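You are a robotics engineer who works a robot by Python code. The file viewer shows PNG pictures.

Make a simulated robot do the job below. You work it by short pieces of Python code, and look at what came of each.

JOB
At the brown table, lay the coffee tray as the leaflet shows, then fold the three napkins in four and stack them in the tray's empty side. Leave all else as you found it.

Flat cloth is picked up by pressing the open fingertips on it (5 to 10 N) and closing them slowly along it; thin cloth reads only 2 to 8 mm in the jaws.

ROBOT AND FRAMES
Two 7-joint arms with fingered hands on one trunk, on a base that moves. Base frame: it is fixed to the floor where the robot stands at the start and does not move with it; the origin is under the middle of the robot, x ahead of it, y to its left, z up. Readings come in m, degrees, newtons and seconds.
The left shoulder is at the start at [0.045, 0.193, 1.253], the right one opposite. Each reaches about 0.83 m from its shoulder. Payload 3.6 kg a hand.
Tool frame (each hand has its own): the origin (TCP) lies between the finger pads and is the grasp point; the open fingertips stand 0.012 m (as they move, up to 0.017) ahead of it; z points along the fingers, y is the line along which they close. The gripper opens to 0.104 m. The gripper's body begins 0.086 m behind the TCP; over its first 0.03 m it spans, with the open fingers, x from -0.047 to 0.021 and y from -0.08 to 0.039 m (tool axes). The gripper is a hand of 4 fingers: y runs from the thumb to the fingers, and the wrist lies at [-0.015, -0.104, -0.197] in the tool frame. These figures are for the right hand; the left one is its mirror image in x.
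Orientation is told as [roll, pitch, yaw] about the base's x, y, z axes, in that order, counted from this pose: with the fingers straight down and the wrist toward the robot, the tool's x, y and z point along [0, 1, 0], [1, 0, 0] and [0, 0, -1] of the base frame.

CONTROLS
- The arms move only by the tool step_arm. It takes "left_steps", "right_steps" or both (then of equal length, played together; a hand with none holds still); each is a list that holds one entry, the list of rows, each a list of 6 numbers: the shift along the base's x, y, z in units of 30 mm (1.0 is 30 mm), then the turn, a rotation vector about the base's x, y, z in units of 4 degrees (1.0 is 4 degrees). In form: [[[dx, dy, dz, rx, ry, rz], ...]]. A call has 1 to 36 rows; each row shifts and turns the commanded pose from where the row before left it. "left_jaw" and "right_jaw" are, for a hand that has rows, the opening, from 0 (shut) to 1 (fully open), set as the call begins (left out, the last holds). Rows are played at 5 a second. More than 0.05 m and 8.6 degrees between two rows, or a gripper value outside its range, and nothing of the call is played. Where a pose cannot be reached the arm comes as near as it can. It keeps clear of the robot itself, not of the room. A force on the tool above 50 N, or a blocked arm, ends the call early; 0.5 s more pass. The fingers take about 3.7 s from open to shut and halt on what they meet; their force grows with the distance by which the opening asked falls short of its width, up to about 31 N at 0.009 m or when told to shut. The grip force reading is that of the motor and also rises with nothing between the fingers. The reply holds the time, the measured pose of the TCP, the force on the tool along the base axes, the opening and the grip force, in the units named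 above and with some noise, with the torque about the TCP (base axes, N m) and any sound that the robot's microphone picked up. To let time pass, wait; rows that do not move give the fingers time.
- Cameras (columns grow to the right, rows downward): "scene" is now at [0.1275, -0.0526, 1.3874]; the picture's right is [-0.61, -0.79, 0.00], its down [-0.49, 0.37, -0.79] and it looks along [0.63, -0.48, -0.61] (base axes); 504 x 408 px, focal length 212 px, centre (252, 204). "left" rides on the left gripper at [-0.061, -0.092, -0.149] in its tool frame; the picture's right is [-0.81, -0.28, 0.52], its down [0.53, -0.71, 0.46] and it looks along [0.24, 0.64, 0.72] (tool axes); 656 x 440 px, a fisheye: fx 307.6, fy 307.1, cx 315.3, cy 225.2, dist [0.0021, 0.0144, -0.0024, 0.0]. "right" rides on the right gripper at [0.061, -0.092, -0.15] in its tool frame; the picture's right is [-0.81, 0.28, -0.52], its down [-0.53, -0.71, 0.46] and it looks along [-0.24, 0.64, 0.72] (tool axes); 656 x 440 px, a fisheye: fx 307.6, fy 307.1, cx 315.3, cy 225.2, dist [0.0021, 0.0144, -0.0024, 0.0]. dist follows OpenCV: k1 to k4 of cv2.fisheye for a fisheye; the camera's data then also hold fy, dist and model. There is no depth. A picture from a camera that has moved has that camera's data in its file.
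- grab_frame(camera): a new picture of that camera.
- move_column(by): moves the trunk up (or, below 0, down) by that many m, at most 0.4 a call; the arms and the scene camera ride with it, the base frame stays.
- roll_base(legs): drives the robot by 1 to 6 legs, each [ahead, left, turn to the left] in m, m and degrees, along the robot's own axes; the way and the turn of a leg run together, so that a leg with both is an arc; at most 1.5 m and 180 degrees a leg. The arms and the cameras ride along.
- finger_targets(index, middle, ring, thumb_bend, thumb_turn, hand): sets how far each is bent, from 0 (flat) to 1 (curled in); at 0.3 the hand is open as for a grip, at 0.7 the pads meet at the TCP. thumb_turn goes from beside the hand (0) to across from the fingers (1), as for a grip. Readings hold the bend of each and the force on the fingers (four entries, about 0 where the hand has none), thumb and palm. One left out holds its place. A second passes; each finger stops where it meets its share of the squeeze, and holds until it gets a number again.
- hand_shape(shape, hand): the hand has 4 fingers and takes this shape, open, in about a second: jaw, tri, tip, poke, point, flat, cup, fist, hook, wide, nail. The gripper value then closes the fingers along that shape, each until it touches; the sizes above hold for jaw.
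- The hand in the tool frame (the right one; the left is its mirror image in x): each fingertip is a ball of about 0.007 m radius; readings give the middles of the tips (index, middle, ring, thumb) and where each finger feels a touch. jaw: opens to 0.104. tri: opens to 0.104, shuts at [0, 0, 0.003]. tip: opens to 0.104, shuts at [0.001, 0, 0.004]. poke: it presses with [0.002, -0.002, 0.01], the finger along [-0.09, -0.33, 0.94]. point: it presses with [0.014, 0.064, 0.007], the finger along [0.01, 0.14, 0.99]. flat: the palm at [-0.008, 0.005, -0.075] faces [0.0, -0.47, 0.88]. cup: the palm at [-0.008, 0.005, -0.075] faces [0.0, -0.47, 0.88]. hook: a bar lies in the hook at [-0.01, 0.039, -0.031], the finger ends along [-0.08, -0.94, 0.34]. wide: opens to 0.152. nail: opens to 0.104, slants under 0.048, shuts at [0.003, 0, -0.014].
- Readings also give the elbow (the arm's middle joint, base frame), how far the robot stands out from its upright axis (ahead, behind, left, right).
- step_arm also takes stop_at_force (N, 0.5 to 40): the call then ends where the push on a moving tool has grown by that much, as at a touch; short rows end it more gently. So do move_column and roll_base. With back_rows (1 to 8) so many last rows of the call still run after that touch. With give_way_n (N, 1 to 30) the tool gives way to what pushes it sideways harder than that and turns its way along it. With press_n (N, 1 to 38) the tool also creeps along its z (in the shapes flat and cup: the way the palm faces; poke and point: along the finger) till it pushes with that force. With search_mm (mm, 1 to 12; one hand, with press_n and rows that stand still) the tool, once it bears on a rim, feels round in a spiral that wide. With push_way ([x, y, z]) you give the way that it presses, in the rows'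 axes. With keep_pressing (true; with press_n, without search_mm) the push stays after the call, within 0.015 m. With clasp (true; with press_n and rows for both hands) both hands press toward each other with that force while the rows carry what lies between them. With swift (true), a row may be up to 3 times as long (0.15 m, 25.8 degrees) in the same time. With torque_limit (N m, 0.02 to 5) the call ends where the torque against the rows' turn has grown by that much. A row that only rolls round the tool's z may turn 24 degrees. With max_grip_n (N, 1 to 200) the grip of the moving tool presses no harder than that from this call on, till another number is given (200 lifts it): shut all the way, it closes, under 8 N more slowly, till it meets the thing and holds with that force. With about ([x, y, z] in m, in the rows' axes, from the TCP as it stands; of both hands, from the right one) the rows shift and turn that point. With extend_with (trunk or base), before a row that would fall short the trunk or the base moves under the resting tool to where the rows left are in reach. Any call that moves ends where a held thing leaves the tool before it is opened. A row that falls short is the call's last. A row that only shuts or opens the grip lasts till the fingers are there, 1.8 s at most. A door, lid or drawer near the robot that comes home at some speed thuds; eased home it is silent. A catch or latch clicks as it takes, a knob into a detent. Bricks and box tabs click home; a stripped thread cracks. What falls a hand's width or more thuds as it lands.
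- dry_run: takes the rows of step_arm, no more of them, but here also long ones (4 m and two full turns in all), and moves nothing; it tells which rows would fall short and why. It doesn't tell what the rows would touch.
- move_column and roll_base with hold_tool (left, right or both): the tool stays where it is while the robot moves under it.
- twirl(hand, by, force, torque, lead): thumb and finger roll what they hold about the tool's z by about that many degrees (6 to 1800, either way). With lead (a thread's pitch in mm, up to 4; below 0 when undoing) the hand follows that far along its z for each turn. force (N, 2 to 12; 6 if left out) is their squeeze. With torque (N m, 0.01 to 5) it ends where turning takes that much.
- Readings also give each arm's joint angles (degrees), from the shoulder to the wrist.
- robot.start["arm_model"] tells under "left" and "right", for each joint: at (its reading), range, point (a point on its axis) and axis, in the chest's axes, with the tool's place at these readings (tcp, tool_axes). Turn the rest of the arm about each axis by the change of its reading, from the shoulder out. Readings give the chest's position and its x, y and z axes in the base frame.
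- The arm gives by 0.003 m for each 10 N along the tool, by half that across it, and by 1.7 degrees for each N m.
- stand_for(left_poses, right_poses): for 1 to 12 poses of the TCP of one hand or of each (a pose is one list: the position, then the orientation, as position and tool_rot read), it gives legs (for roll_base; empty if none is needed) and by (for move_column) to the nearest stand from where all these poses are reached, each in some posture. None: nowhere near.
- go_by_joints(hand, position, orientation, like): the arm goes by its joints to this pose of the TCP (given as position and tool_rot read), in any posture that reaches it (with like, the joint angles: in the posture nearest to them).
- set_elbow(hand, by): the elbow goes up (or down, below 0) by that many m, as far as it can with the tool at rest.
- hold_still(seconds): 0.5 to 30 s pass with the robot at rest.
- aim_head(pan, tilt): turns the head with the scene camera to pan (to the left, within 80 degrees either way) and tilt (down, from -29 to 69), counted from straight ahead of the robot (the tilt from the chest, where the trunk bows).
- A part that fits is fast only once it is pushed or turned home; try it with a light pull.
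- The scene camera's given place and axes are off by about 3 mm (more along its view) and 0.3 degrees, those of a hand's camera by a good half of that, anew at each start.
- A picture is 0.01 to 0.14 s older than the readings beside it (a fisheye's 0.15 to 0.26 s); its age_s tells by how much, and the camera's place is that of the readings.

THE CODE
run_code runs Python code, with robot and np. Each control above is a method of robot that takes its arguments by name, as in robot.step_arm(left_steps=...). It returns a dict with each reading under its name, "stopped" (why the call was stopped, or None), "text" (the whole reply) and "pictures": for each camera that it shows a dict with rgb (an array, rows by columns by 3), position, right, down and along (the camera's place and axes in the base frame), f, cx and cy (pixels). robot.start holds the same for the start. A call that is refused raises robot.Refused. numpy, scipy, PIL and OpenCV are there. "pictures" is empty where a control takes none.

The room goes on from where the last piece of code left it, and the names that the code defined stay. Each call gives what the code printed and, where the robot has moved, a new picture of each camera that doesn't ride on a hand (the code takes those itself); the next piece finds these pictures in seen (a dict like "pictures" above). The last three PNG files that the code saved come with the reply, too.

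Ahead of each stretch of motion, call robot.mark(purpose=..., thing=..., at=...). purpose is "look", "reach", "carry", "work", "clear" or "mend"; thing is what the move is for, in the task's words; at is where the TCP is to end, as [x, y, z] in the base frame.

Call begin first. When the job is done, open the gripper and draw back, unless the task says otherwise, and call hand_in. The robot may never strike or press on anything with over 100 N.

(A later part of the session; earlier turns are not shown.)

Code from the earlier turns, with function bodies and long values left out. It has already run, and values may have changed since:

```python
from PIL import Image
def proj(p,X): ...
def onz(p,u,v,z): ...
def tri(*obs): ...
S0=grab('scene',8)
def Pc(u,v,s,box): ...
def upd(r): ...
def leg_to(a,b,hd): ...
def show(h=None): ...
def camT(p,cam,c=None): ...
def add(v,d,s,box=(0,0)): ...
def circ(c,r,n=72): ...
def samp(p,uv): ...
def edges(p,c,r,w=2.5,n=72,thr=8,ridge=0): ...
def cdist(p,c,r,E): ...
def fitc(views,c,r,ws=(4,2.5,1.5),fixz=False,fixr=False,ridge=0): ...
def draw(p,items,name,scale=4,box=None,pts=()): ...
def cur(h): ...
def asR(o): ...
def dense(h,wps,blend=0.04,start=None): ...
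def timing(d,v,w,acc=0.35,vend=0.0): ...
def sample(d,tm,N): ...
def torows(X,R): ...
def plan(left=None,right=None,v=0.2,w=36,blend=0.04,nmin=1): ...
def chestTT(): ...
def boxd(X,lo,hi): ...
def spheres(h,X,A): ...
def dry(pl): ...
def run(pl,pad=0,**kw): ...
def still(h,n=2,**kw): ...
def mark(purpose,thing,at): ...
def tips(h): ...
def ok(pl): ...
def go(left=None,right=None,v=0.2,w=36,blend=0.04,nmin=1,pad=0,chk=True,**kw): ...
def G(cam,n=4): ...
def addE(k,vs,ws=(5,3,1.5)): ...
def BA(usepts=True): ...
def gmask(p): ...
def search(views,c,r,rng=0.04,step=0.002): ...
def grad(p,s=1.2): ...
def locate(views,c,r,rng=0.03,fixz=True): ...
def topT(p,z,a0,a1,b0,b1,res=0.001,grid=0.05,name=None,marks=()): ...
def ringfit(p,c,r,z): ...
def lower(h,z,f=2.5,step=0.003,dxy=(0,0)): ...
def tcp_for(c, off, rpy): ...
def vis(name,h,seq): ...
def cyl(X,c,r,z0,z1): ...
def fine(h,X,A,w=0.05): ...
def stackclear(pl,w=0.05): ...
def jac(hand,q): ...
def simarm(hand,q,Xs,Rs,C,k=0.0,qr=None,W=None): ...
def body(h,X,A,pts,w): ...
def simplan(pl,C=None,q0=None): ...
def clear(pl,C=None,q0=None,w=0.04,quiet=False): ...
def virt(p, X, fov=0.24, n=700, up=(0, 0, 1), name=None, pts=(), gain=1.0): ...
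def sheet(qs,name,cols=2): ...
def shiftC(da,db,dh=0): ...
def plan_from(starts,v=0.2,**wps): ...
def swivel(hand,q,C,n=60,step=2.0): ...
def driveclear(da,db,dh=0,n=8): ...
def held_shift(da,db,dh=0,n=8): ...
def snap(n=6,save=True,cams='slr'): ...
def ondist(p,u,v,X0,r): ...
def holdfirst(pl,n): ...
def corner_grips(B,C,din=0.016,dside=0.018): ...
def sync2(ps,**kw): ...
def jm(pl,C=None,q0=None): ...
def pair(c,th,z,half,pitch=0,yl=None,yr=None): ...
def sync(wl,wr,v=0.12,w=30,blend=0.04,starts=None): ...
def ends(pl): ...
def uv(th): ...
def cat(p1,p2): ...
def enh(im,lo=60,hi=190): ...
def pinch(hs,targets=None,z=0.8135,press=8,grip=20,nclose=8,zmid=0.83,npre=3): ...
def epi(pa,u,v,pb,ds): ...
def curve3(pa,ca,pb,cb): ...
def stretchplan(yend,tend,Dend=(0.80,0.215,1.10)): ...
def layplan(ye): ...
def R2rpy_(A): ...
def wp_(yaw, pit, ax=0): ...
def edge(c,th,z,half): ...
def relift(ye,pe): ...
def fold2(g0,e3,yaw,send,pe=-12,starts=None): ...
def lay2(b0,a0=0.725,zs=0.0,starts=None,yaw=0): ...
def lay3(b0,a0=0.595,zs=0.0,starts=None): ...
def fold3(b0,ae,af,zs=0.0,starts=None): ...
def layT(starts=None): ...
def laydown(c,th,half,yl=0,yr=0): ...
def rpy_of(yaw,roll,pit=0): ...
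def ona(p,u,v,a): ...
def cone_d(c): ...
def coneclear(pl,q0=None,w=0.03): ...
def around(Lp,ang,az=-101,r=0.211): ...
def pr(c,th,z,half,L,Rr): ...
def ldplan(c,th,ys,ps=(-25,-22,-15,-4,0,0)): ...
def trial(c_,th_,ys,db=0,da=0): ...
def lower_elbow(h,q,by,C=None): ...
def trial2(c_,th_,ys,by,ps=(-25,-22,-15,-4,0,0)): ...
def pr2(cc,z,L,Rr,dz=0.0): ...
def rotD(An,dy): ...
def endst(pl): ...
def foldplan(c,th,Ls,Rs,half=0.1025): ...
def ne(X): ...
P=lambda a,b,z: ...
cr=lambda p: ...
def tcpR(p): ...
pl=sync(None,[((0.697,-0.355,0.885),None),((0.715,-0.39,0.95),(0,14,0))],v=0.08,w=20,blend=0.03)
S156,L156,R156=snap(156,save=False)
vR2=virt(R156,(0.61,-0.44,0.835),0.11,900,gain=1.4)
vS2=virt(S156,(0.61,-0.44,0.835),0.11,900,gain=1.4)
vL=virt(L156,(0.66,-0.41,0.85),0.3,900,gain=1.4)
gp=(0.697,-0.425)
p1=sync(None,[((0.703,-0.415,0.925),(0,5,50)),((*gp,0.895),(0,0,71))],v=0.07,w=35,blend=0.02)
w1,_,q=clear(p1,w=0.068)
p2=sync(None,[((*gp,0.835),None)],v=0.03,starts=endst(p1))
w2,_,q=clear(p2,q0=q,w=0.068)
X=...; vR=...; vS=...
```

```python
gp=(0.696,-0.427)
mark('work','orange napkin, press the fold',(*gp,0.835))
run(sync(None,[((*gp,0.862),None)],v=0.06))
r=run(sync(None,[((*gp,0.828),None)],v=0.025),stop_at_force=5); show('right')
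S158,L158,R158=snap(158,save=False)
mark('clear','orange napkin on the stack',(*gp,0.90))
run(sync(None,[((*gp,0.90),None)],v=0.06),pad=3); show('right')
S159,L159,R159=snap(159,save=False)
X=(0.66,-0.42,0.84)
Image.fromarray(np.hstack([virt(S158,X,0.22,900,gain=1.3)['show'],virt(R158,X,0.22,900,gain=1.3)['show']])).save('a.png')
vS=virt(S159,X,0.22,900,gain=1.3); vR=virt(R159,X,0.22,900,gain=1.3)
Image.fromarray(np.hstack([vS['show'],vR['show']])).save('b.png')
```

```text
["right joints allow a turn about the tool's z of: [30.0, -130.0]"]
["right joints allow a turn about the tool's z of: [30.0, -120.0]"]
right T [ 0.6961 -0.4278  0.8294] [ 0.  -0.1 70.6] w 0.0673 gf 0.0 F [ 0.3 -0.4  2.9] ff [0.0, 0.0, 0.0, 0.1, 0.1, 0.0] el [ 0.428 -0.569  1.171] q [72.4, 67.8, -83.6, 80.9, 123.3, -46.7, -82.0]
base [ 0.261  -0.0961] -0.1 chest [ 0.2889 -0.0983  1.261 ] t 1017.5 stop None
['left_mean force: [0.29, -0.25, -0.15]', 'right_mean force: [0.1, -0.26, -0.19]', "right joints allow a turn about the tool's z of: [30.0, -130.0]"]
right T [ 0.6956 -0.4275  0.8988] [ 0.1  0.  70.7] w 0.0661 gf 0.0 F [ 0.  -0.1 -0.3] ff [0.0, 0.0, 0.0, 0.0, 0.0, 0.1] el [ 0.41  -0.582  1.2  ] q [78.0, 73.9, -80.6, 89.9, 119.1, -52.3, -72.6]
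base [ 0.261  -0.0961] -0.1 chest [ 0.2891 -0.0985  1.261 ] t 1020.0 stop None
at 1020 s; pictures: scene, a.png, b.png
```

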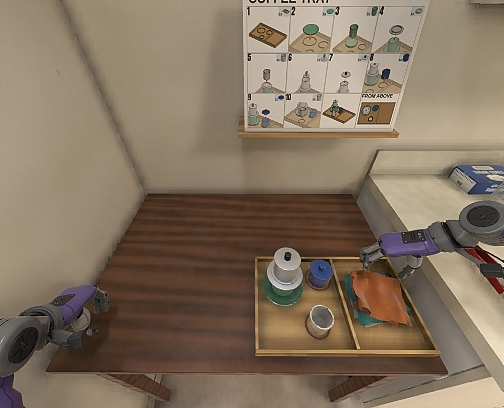

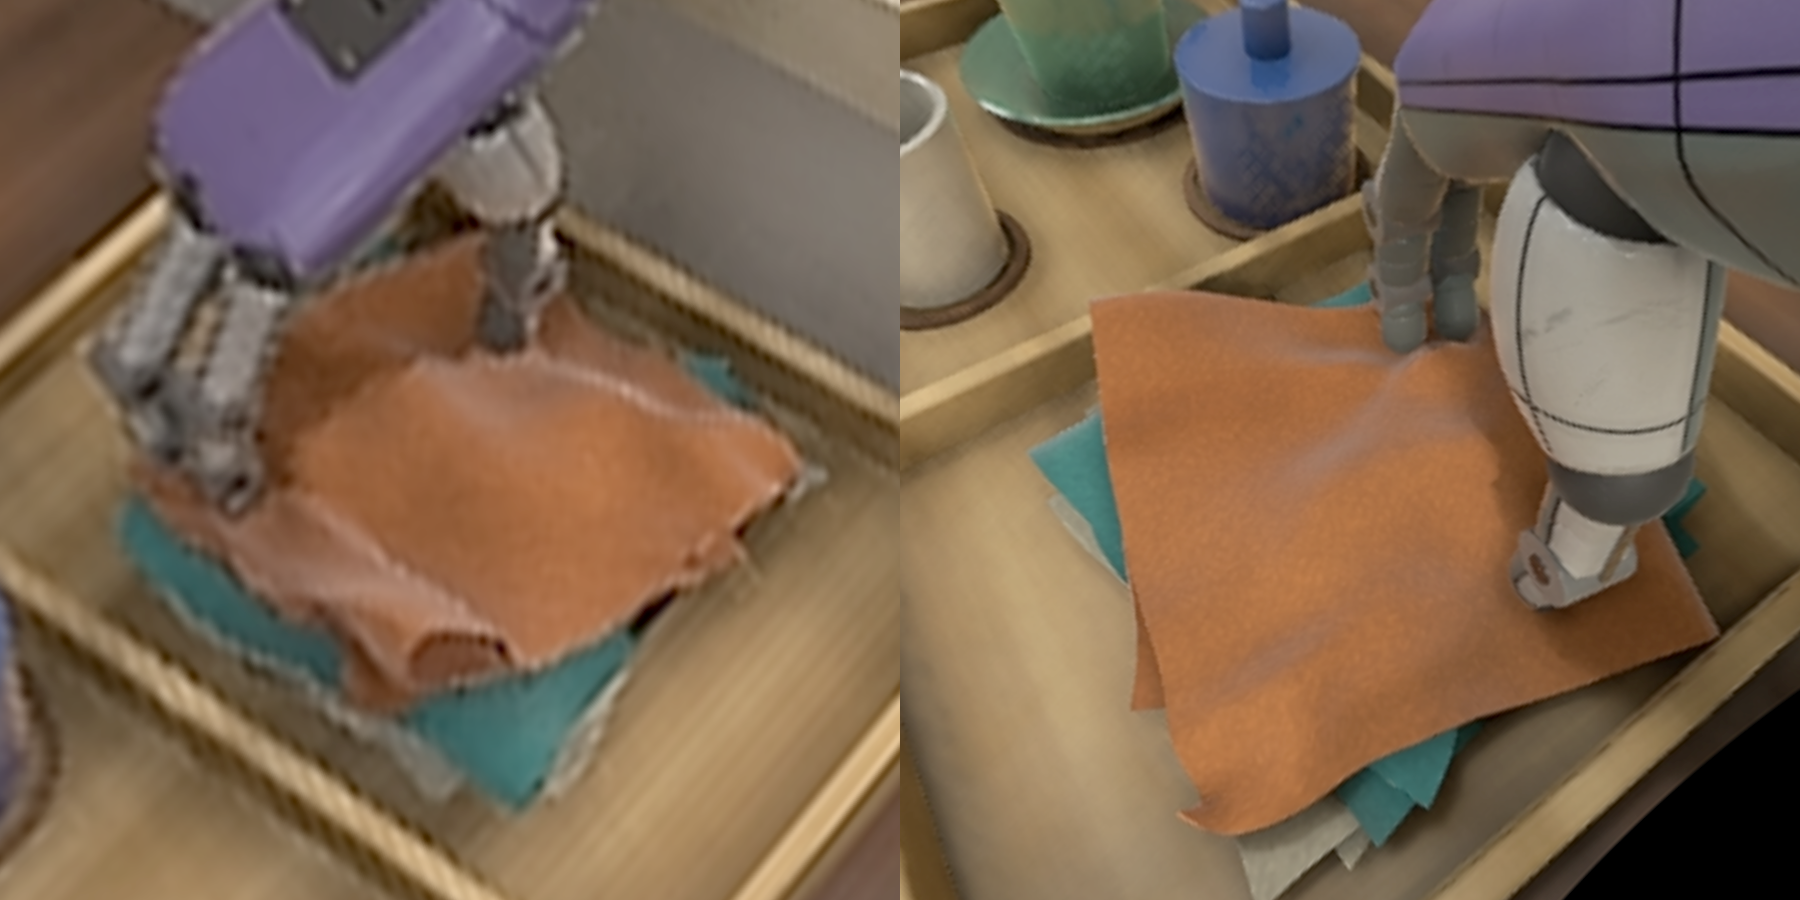

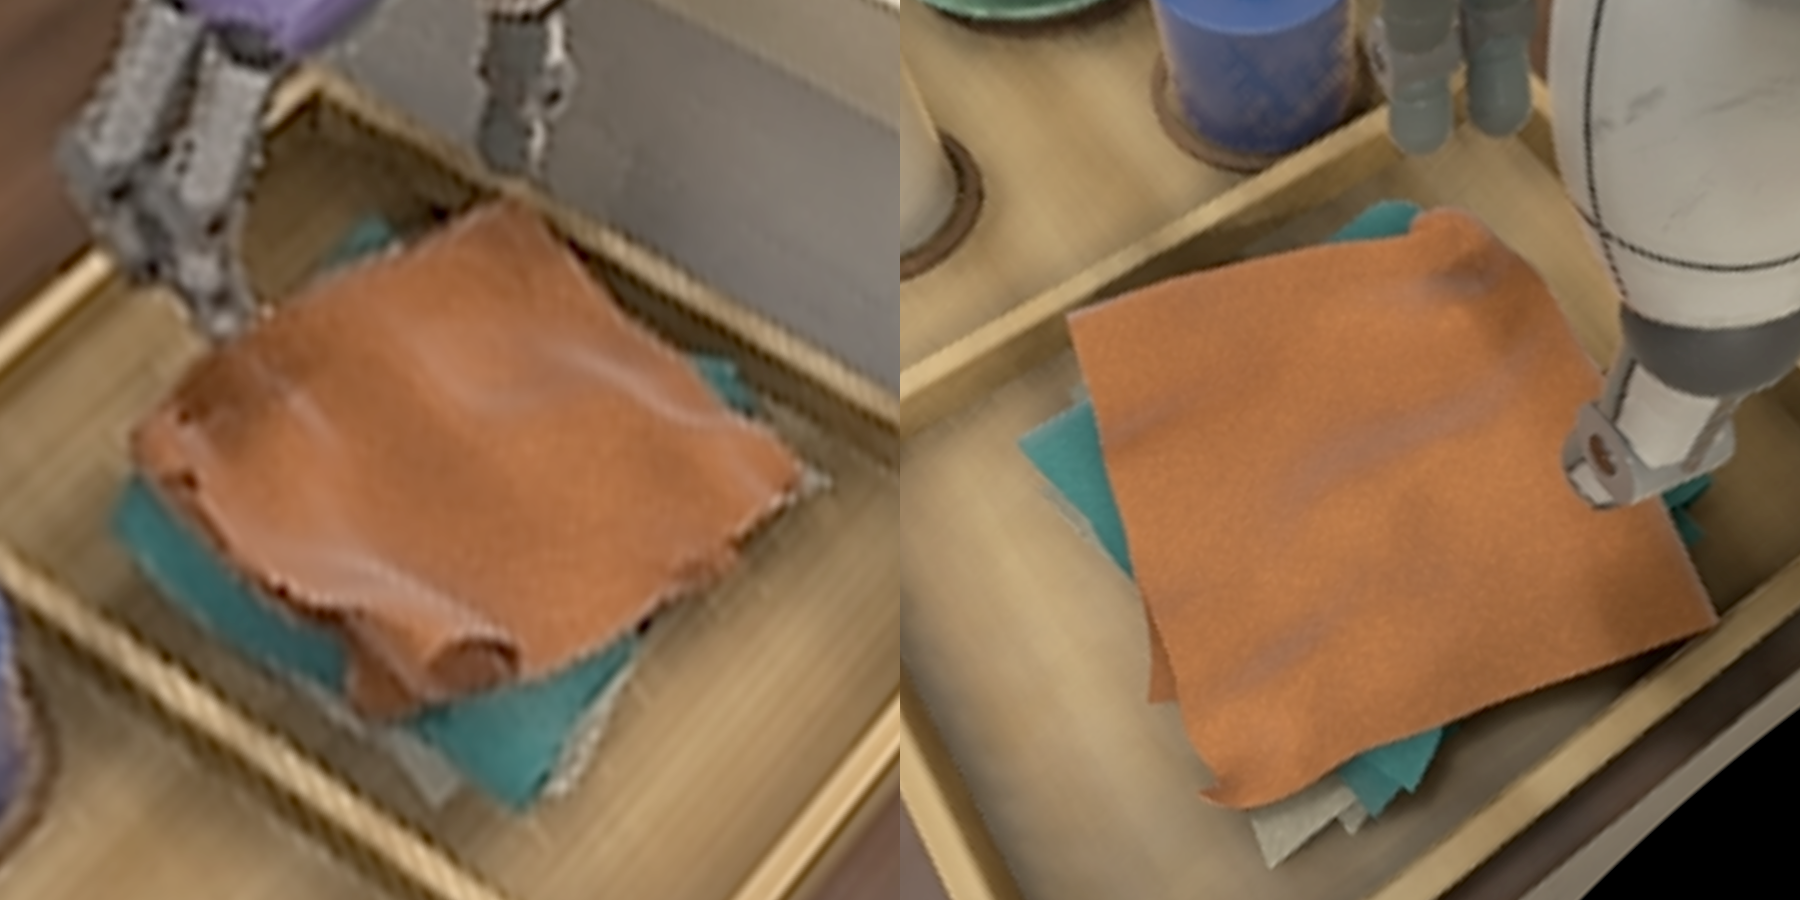

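```python
for nm,a,b in [('top near-left',(440,668),(170,316)),('tip C',(735,565),(250,702)),('near-right A',(798,475),(302,795)),('near-right',(800,462),(335,808)),('far-right',(505,198),(817,622)),('far-left',(133,440),(535,208)),('teal NL',(525,812),(120,440)),('teal R',(735,365),(512,790))]:
    X,r_=tri((vS,*a),(vR,*b)); print(nm,X.round(3),r_)
for wr in ([((0.66,-0.43,0.935),(0,-12,40)),((0.585,-0.45,0.925),(0,-35,10)),((0.55,-0.46,0.89),(0,-45,0))],
           [((0.66,-0.43,0.935),(0,-12,50)),((0.60,-0.45,0.93),(0,-30,30)),((0.56,-0.46,0.90),(0,-40,20))]):
    pl=sync(None,wr,v=0.09,w=30); w_,m_,q=clear(pl,w=0.104); print(ok(pl))
    Xe,Re=endst(pl)['right']; cam=Xe+Re@np.array([0.061,-0.092,-0.15]); print('cam',cam.round(3))
    pc=dict(R159); pc.update(position=cam,right=Re@np.array([-0.81,0.28,-0.52]),down=Re@np.array([-0.53,-0.71,0.46]),along=Re@np.array([-0.24,0.64,0.72]))
    print([proj(pc,X).round().tolist() for X in [(0.6,-0.46,0.83),(0.61,-0.36,0.83),(0.7,-0.48,0.85)]])
```

```text
top near-left [ 0.618 -0.36   0.857] [0.0028, 0.0028]
tip C [ 0.589 -0.442  0.83 ] [0.0002, 0.0002]
near-right A [ 0.589 -0.467  0.84 ] [0.0001, 0.0001]
near-right [ 0.593 -0.473  0.836] [0.0003, 0.0003]
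far-right [ 0.708 -0.503  0.828] [0.001, 0.001]
far-left [ 0.722 -0.374  0.84 ] [0.0009, 0.0009]
teal NL [ 0.592 -0.36   0.82 ] [0.0017, 0.0017]
teal R [ 0.626 -0.492  0.83 ] [0.001, 0.001]
right 17 rows; near: {'tray': (0.017, 17, 'fing')} jmargin -18 (j2 row 17) end el [ 0.08 -0.39  1.06] q [ 144.  165. -152.  120.  150.  -17. -121.]
True
cam [ 0.379 -0.399  0.931]
[[258.0, 322.0], [153.0, 253.0], [284.0, 274.0]]
right 13 rows; near: {'counter': (0.032, 13, 'hand'), 'tray': (0.024, 13, 'fing')} jmargin -56 (j5 row 13) end el [ 0.17 -0.57  1.19] q [ 123.  121. -156.  114.  220.  -31. -170.]
True
cam [ 0.382 -0.46   0.956]
[[269.0, 339.0], [183.0, 262.0], [322.0, 300.0]]
at 1020 s; pictures: scene
```

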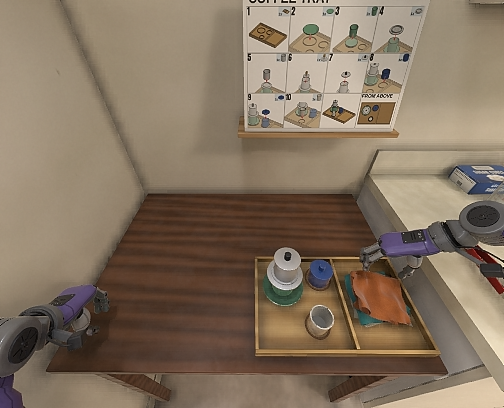

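```python
print([onz(vR,817,622,z).round(3).tolist() for z in (0.83,0.84,0.85)])
for wr in ([((0.70,-0.43,0.925),(0,-5,35)),((0.705,-0.44,0.93),(0,-22,5)),((0.71,-0.44,0.925),(0,-45,0))],
           [((0.70,-0.43,0.925),(0,0,25)),((0.705,-0.44,0.93),(10,-18,-5)),((0.71,-0.44,0.925),(25,-40,-15))],
           [((0.70,-0.43,0.93),(0,-3,35)),((0.70,-0.43,0.94),(0,-15,5))]):
    pl=sync(None,wr,v=0.09,w=35); w_,m_,q=clear(pl,w=0.07); print(ok(pl))
    Xe,Re=endst(pl)['right']; cam=Xe+Re@np.array([0.061,-0.092,-0.15])-[0.22,0,0]; print('cam',cam.round(3))
    pc=dict(R159); pc.update(position=cam,right=Re@np.array([-0.81,0.28,-0.52]),down=Re@np.array([-0.53,-0.71,0.46]),along=Re@np.array([-0.24,0.64,0.72]))
    print([proj(pc,X).round().tolist() for X in [(0.6,-0.46,0.83),(0.61,-0.36,0.83),(0.7,-0.48,0.85)]])
```

```text
[[0.708, -0.503, 0.83], [0.704, -0.502, 0.84], [0.699, -0.502, 0.85]]
right 15 rows; near: {} jmargin 22 (j4 row 11) end el [ 0.35 -0.6   1.2 ] q [ 58.  82. -94. 117. -61. -56. 136.]
True
cam [ 0.319 -0.379  0.966]
[[257.0, 329.0], [174.0, 276.0], [278.0, 288.0]]
right 17 rows; near: {} jmargin 8 (j7 row 17) end el [ 0.35 -0.6   1.21] q [ 60.  84. -95. 113. -69. -49. 164.]
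True
cam [ 0.319 -0.403  0.99 ]
[[293.0, 330.0], [200.0, 304.0], [307.0, 281.0]]
right 12 rows; near: {} jmargin 19 (j4 row 12) end el [ 0.34 -0.6   1.24] q [ 74.  89. -87. 125.  11. -32.  78.]
True
cam [ 0.347 -0.38   1.061]
[[300.0, 278.0], [230.0, 223.0], [338.0, 231.0]]
at 1020 s; pictures: scene
```

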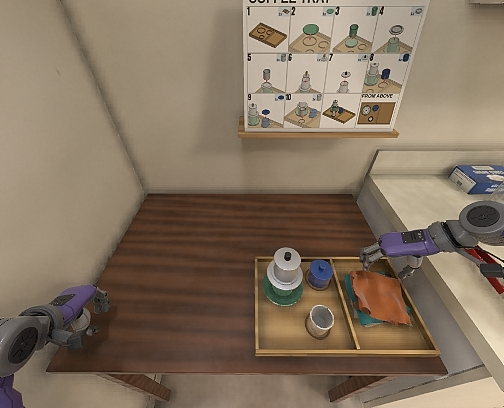

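```python
pl=sync([((0.59,0.252,0.875),None),((0.595,0.245,0.89),(3,0,12))],[((0.70,-0.43,0.935),(0,-3,35)),((0.70,-0.43,0.945),(0,-18,5))],v=0.09,w=35); w_,m_,q=clear(pl,w=0.104)
if ok(pl) and w_>0.02:
    mark('clear','napkins and tray',(0.50,-0.43,0.945))
    run(pl,left_jaw=1.0,right_jaw=1.0); show('right'); show('left')
    S160,L160,R160=snap(160,save=False)
    driveclear(-0.2,0)
```

```text
left 12 rows; near: {} jmargin 9 (j4 row 12) end el [0.22 0.22 0.98] q [ -4.  22.  21. 135.  21. -81.  11.]
right 12 rows; near: {} jmargin 18 (j4 row 12) end el [ 0.33 -0.6   1.24] q [ 74.  90. -89. 126.   3. -32.  85.]
["left joints allow a turn about the tool's z of: [240.0, -130.0]", "right joints allow a turn about the tool's z of: [120.0, -10.0]"]
right T [ 0.7006 -0.4298  0.9451] [ -0.6 -17.9   5.4] w 0.1027 gf 0.0 F [ 0.4 -0.2 -0.3] ff [0.0, 0.0, 0.0, 0.1, 0.1, 0.1] el [ 0.333 -0.603  1.239] q [70.4, 90.1, -84.9, 125.9, 3.3, -32.0, 84.0]
base [ 0.261  -0.0961] -0.1 chest [ 0.2892 -0.0985  1.261 ] t 1022.7 stop None
left T [0.5947 0.2451 0.8898] [ 2.8  0.  12. ] w 0.098 gf 0.0 F [ 0.2 -0.1 -0.1] ff [0.0, 0.0, 0.1, 0.0, 0.1, 0.1] el [0.222 0.223 0.982] q [-3.8, 22.4, 21.5, 135.4, 20.9, -80.8, 11.4]
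base [ 0.261  -0.0961] -0.1 chest [ 0.2892 -0.0985  1.261 ] t 1022.7 stop None
{}
at 1023 s; pictures: scene
```

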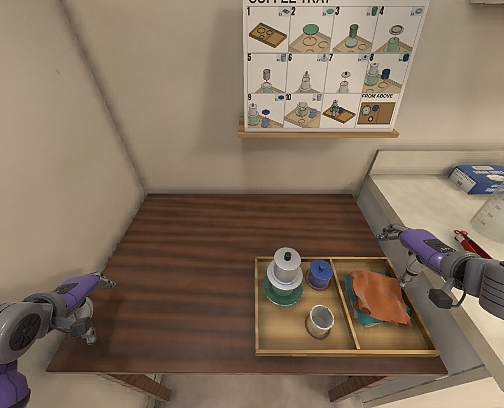

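```python
r=upd(robot.roll_base(legs=[[-0.2,0,0]])); print(r['stopped']); show('right')
S161,L161,R161=snap(161,save=False)
X=(0.65,-0.42,0.835)
vS=virt(S161,(0.65,-0.31,0.85),0.5,900,gain=1.2); vR=virt(R161,X,0.2,900,gain=1.3)
Image.fromarray(np.hstack([vS['show'],vR['show']])).save('a.png')
Image.fromarray(R161['rgb']).resize((1312,880),Image.BICUBIC).save('b.png')
Image.fromarray(S160['rgb']).resize((1512,1224),Image.BICUBIC).save('c.png')
```

```text
None
right T [ 0.5001 -0.4296  0.9449] [ -0.6 -17.9   5.6] w 0.1027 gf 0.1 F [ 0.3  0.2 -0.2] ff [0.0, 0.1, 0.0, 0.1, 0.0, 0.1] el [ 0.134 -0.604  1.239] q [70.4, 90.1, -84.9, 125.8, 3.5, -31.9, 83.8]
base [ 0.0591 -0.0999] 0.4 chest [ 0.088  -0.0992  1.261 ] t 1024.7 stop None
at 1025 s; pictures: scene, a.png, b.png, c.png
```

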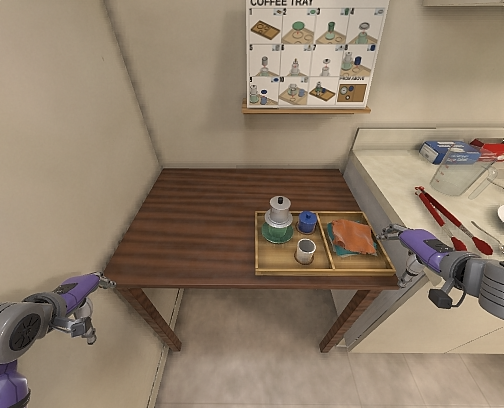

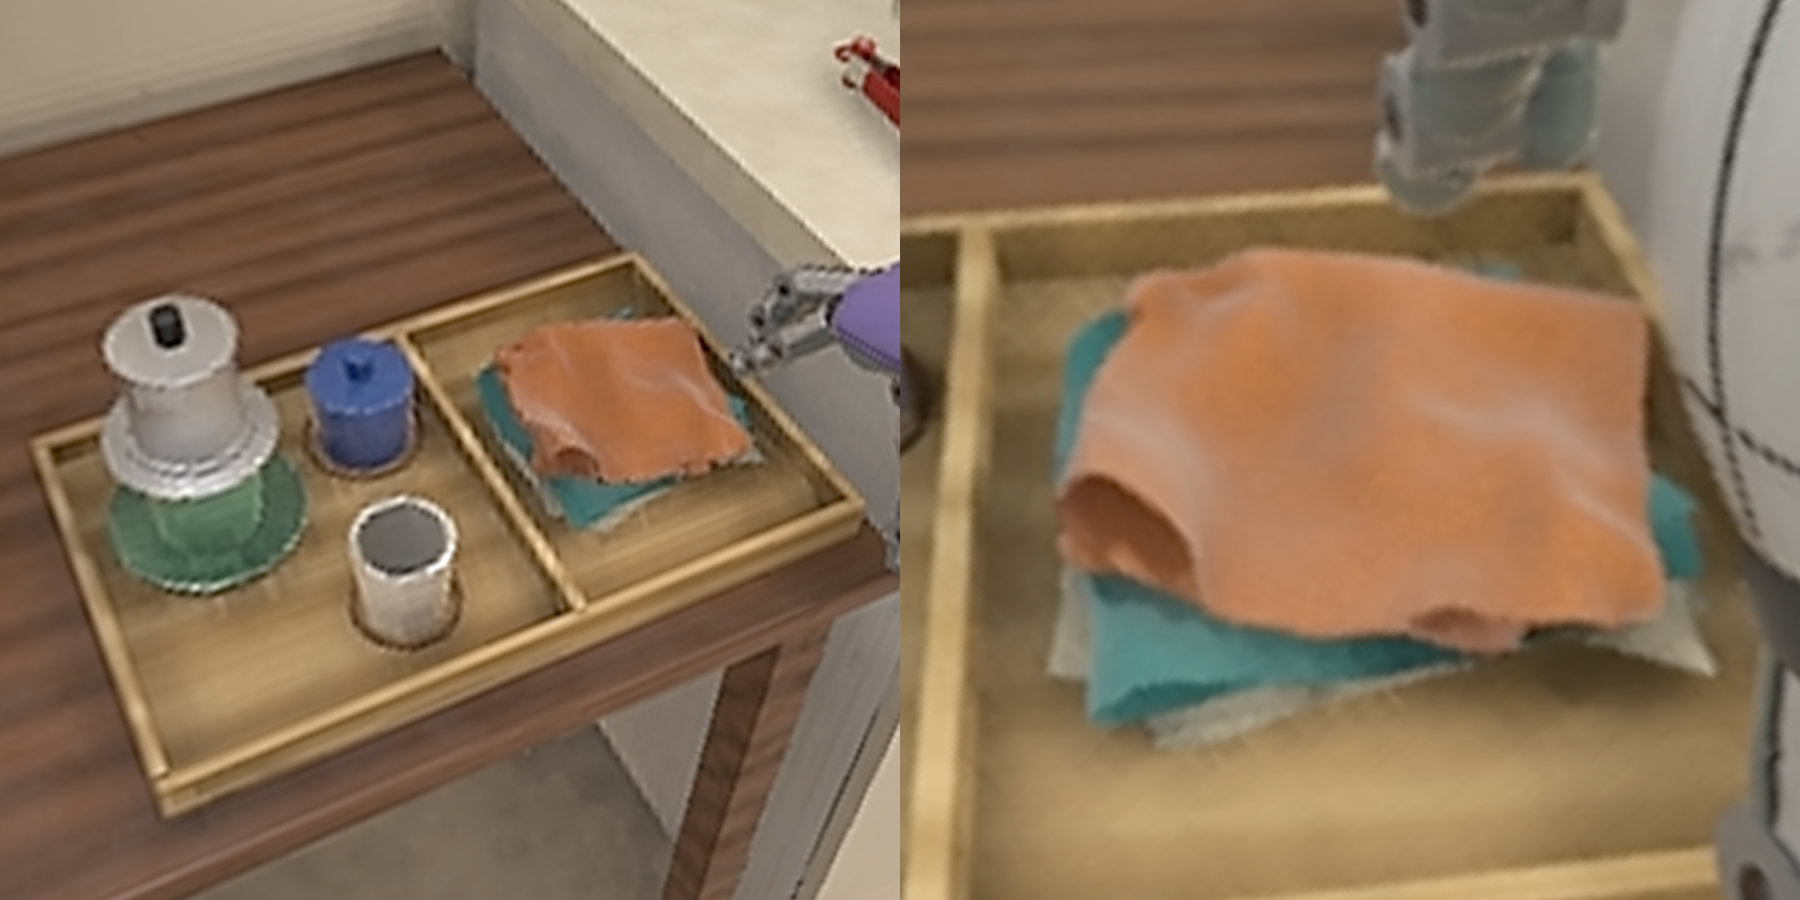

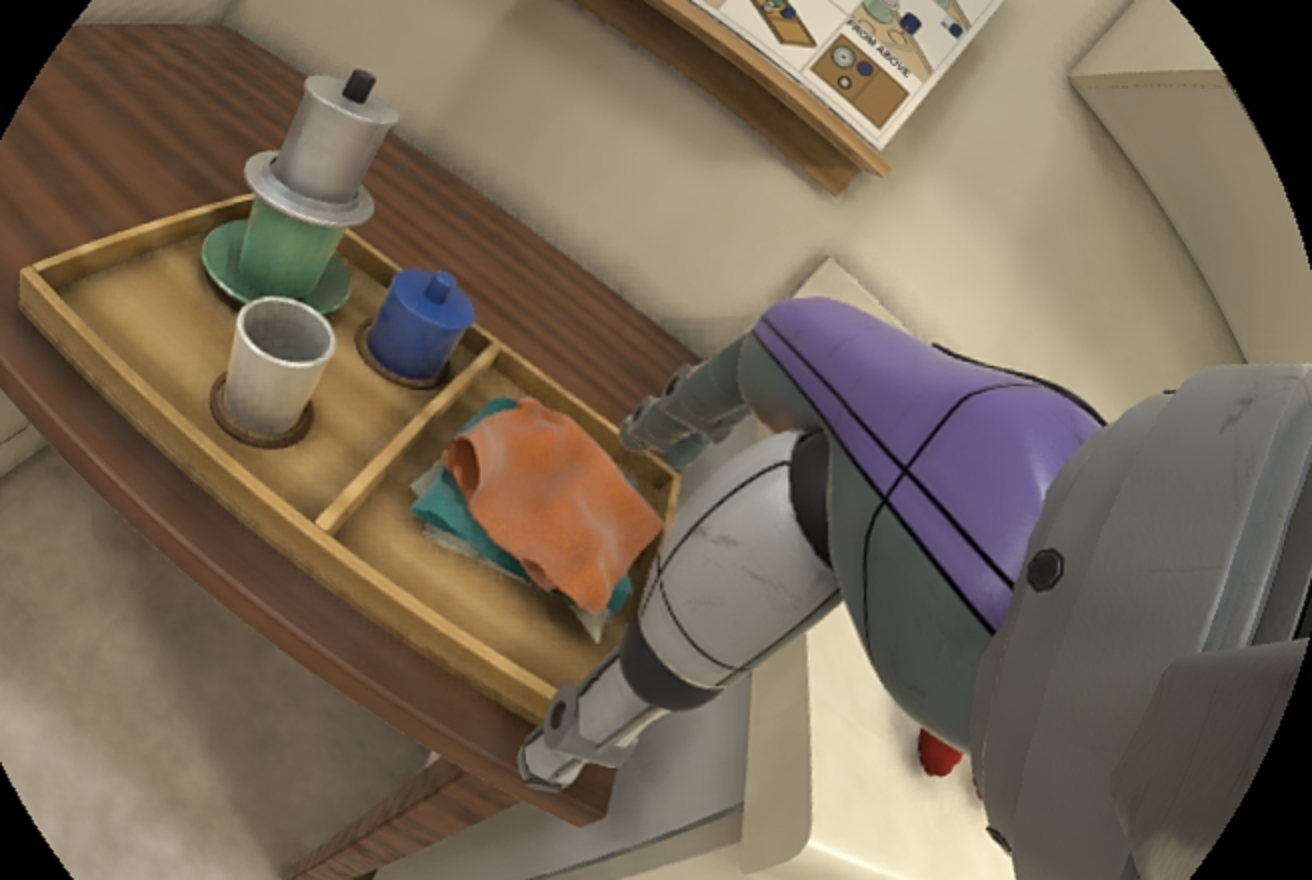

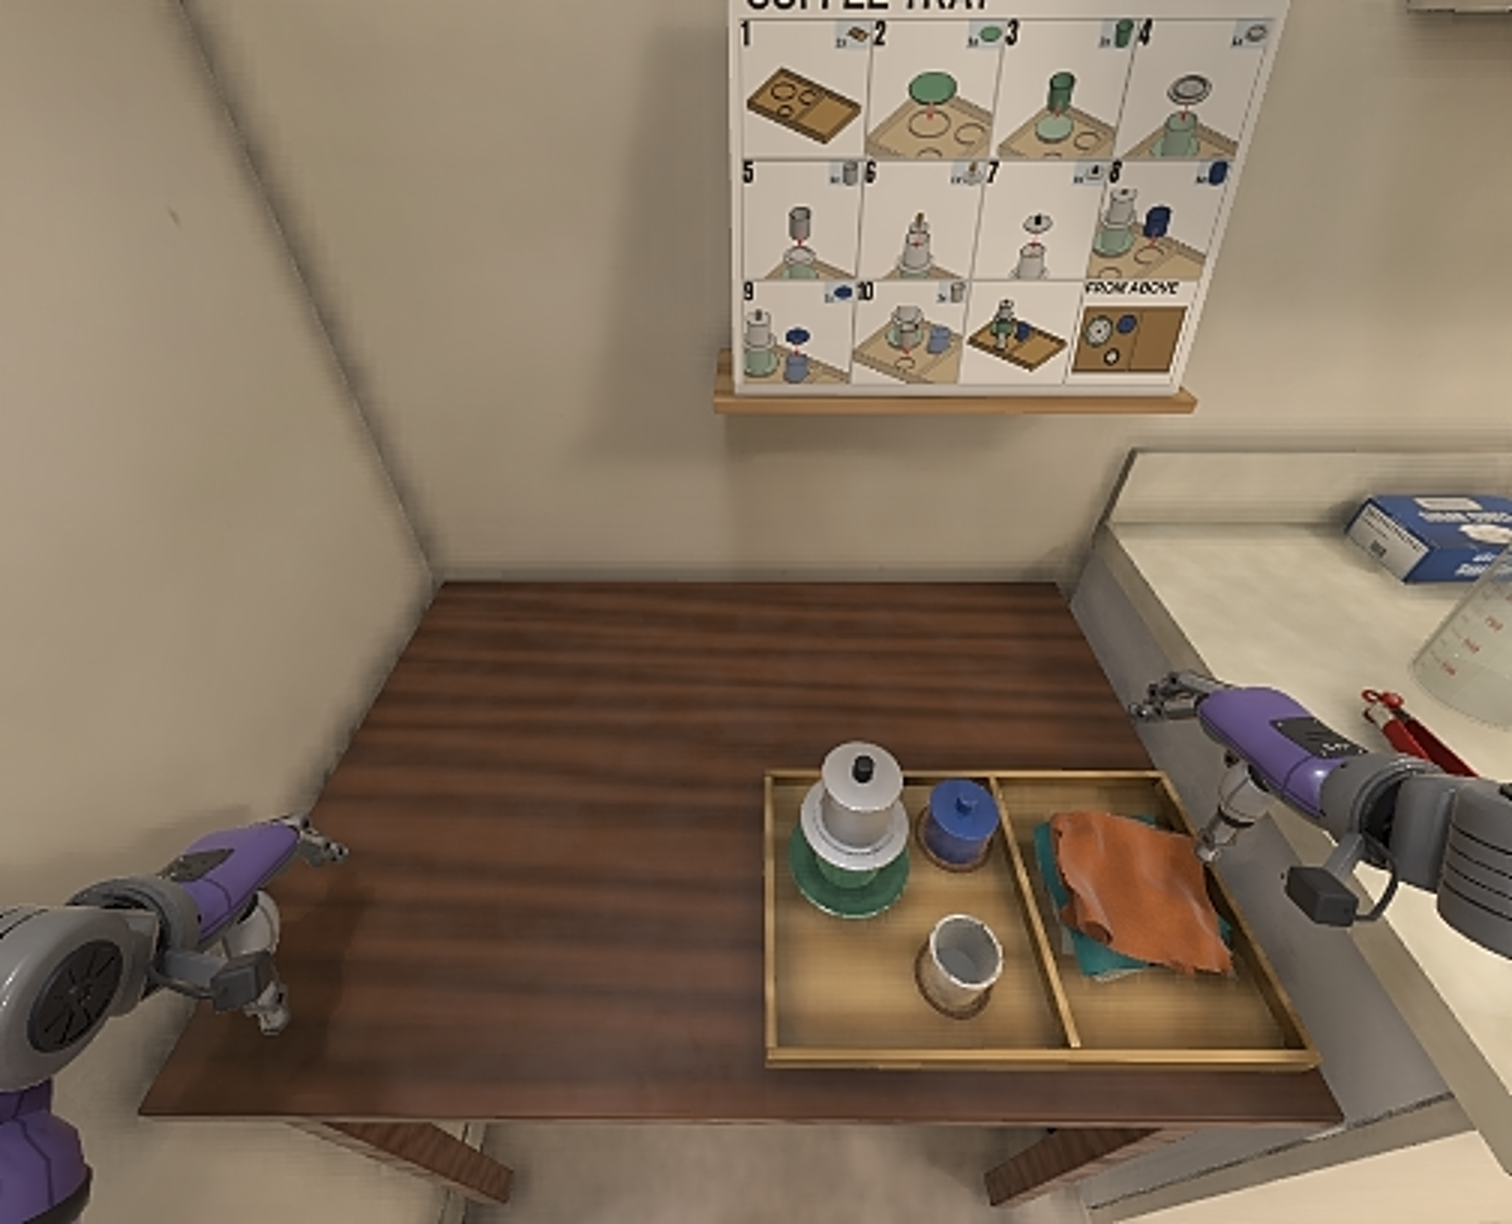

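```python
Xc=(0.85,-0.55,0.92)
ims=[virt(p,Xc,1.3,880,gain=1.1)['show'] for p in (S0,S161)]
Image.fromarray(np.hstack(ims)).save('a.png'); print(S0['position'],S161['position'])
```

```text
[ 0.1275 -0.0526  1.3874] [ 0.2019 -0.098   1.384 ]
at 1025 s; pictures: a.png
```

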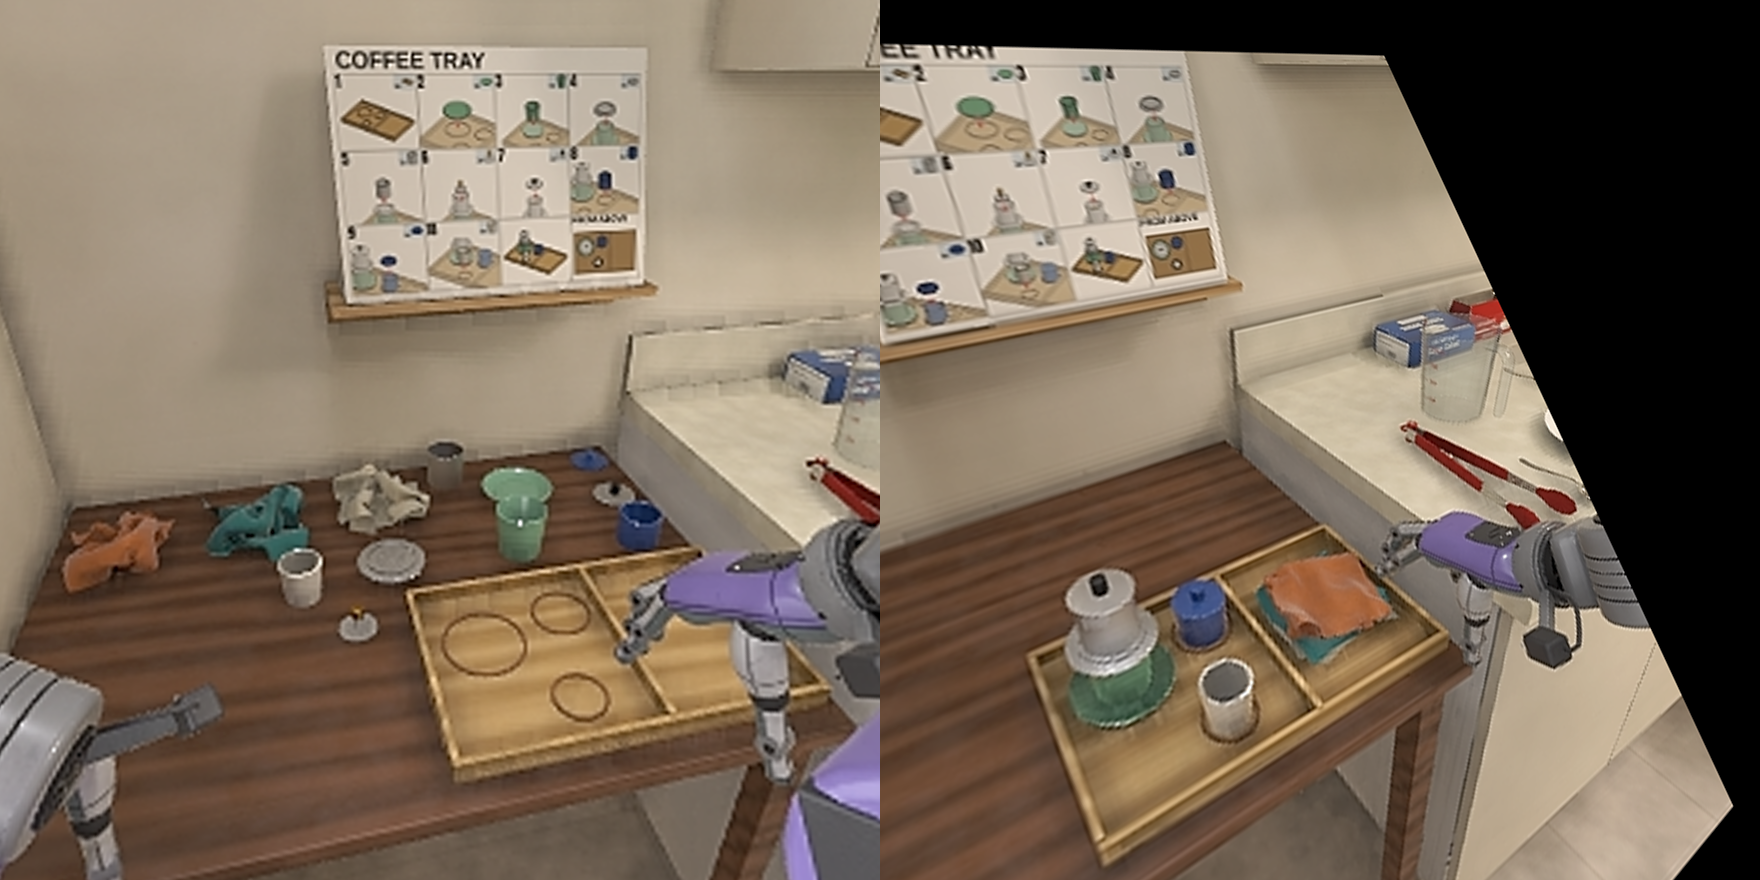

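Request:
hand_in()

```text
Handed in.
```

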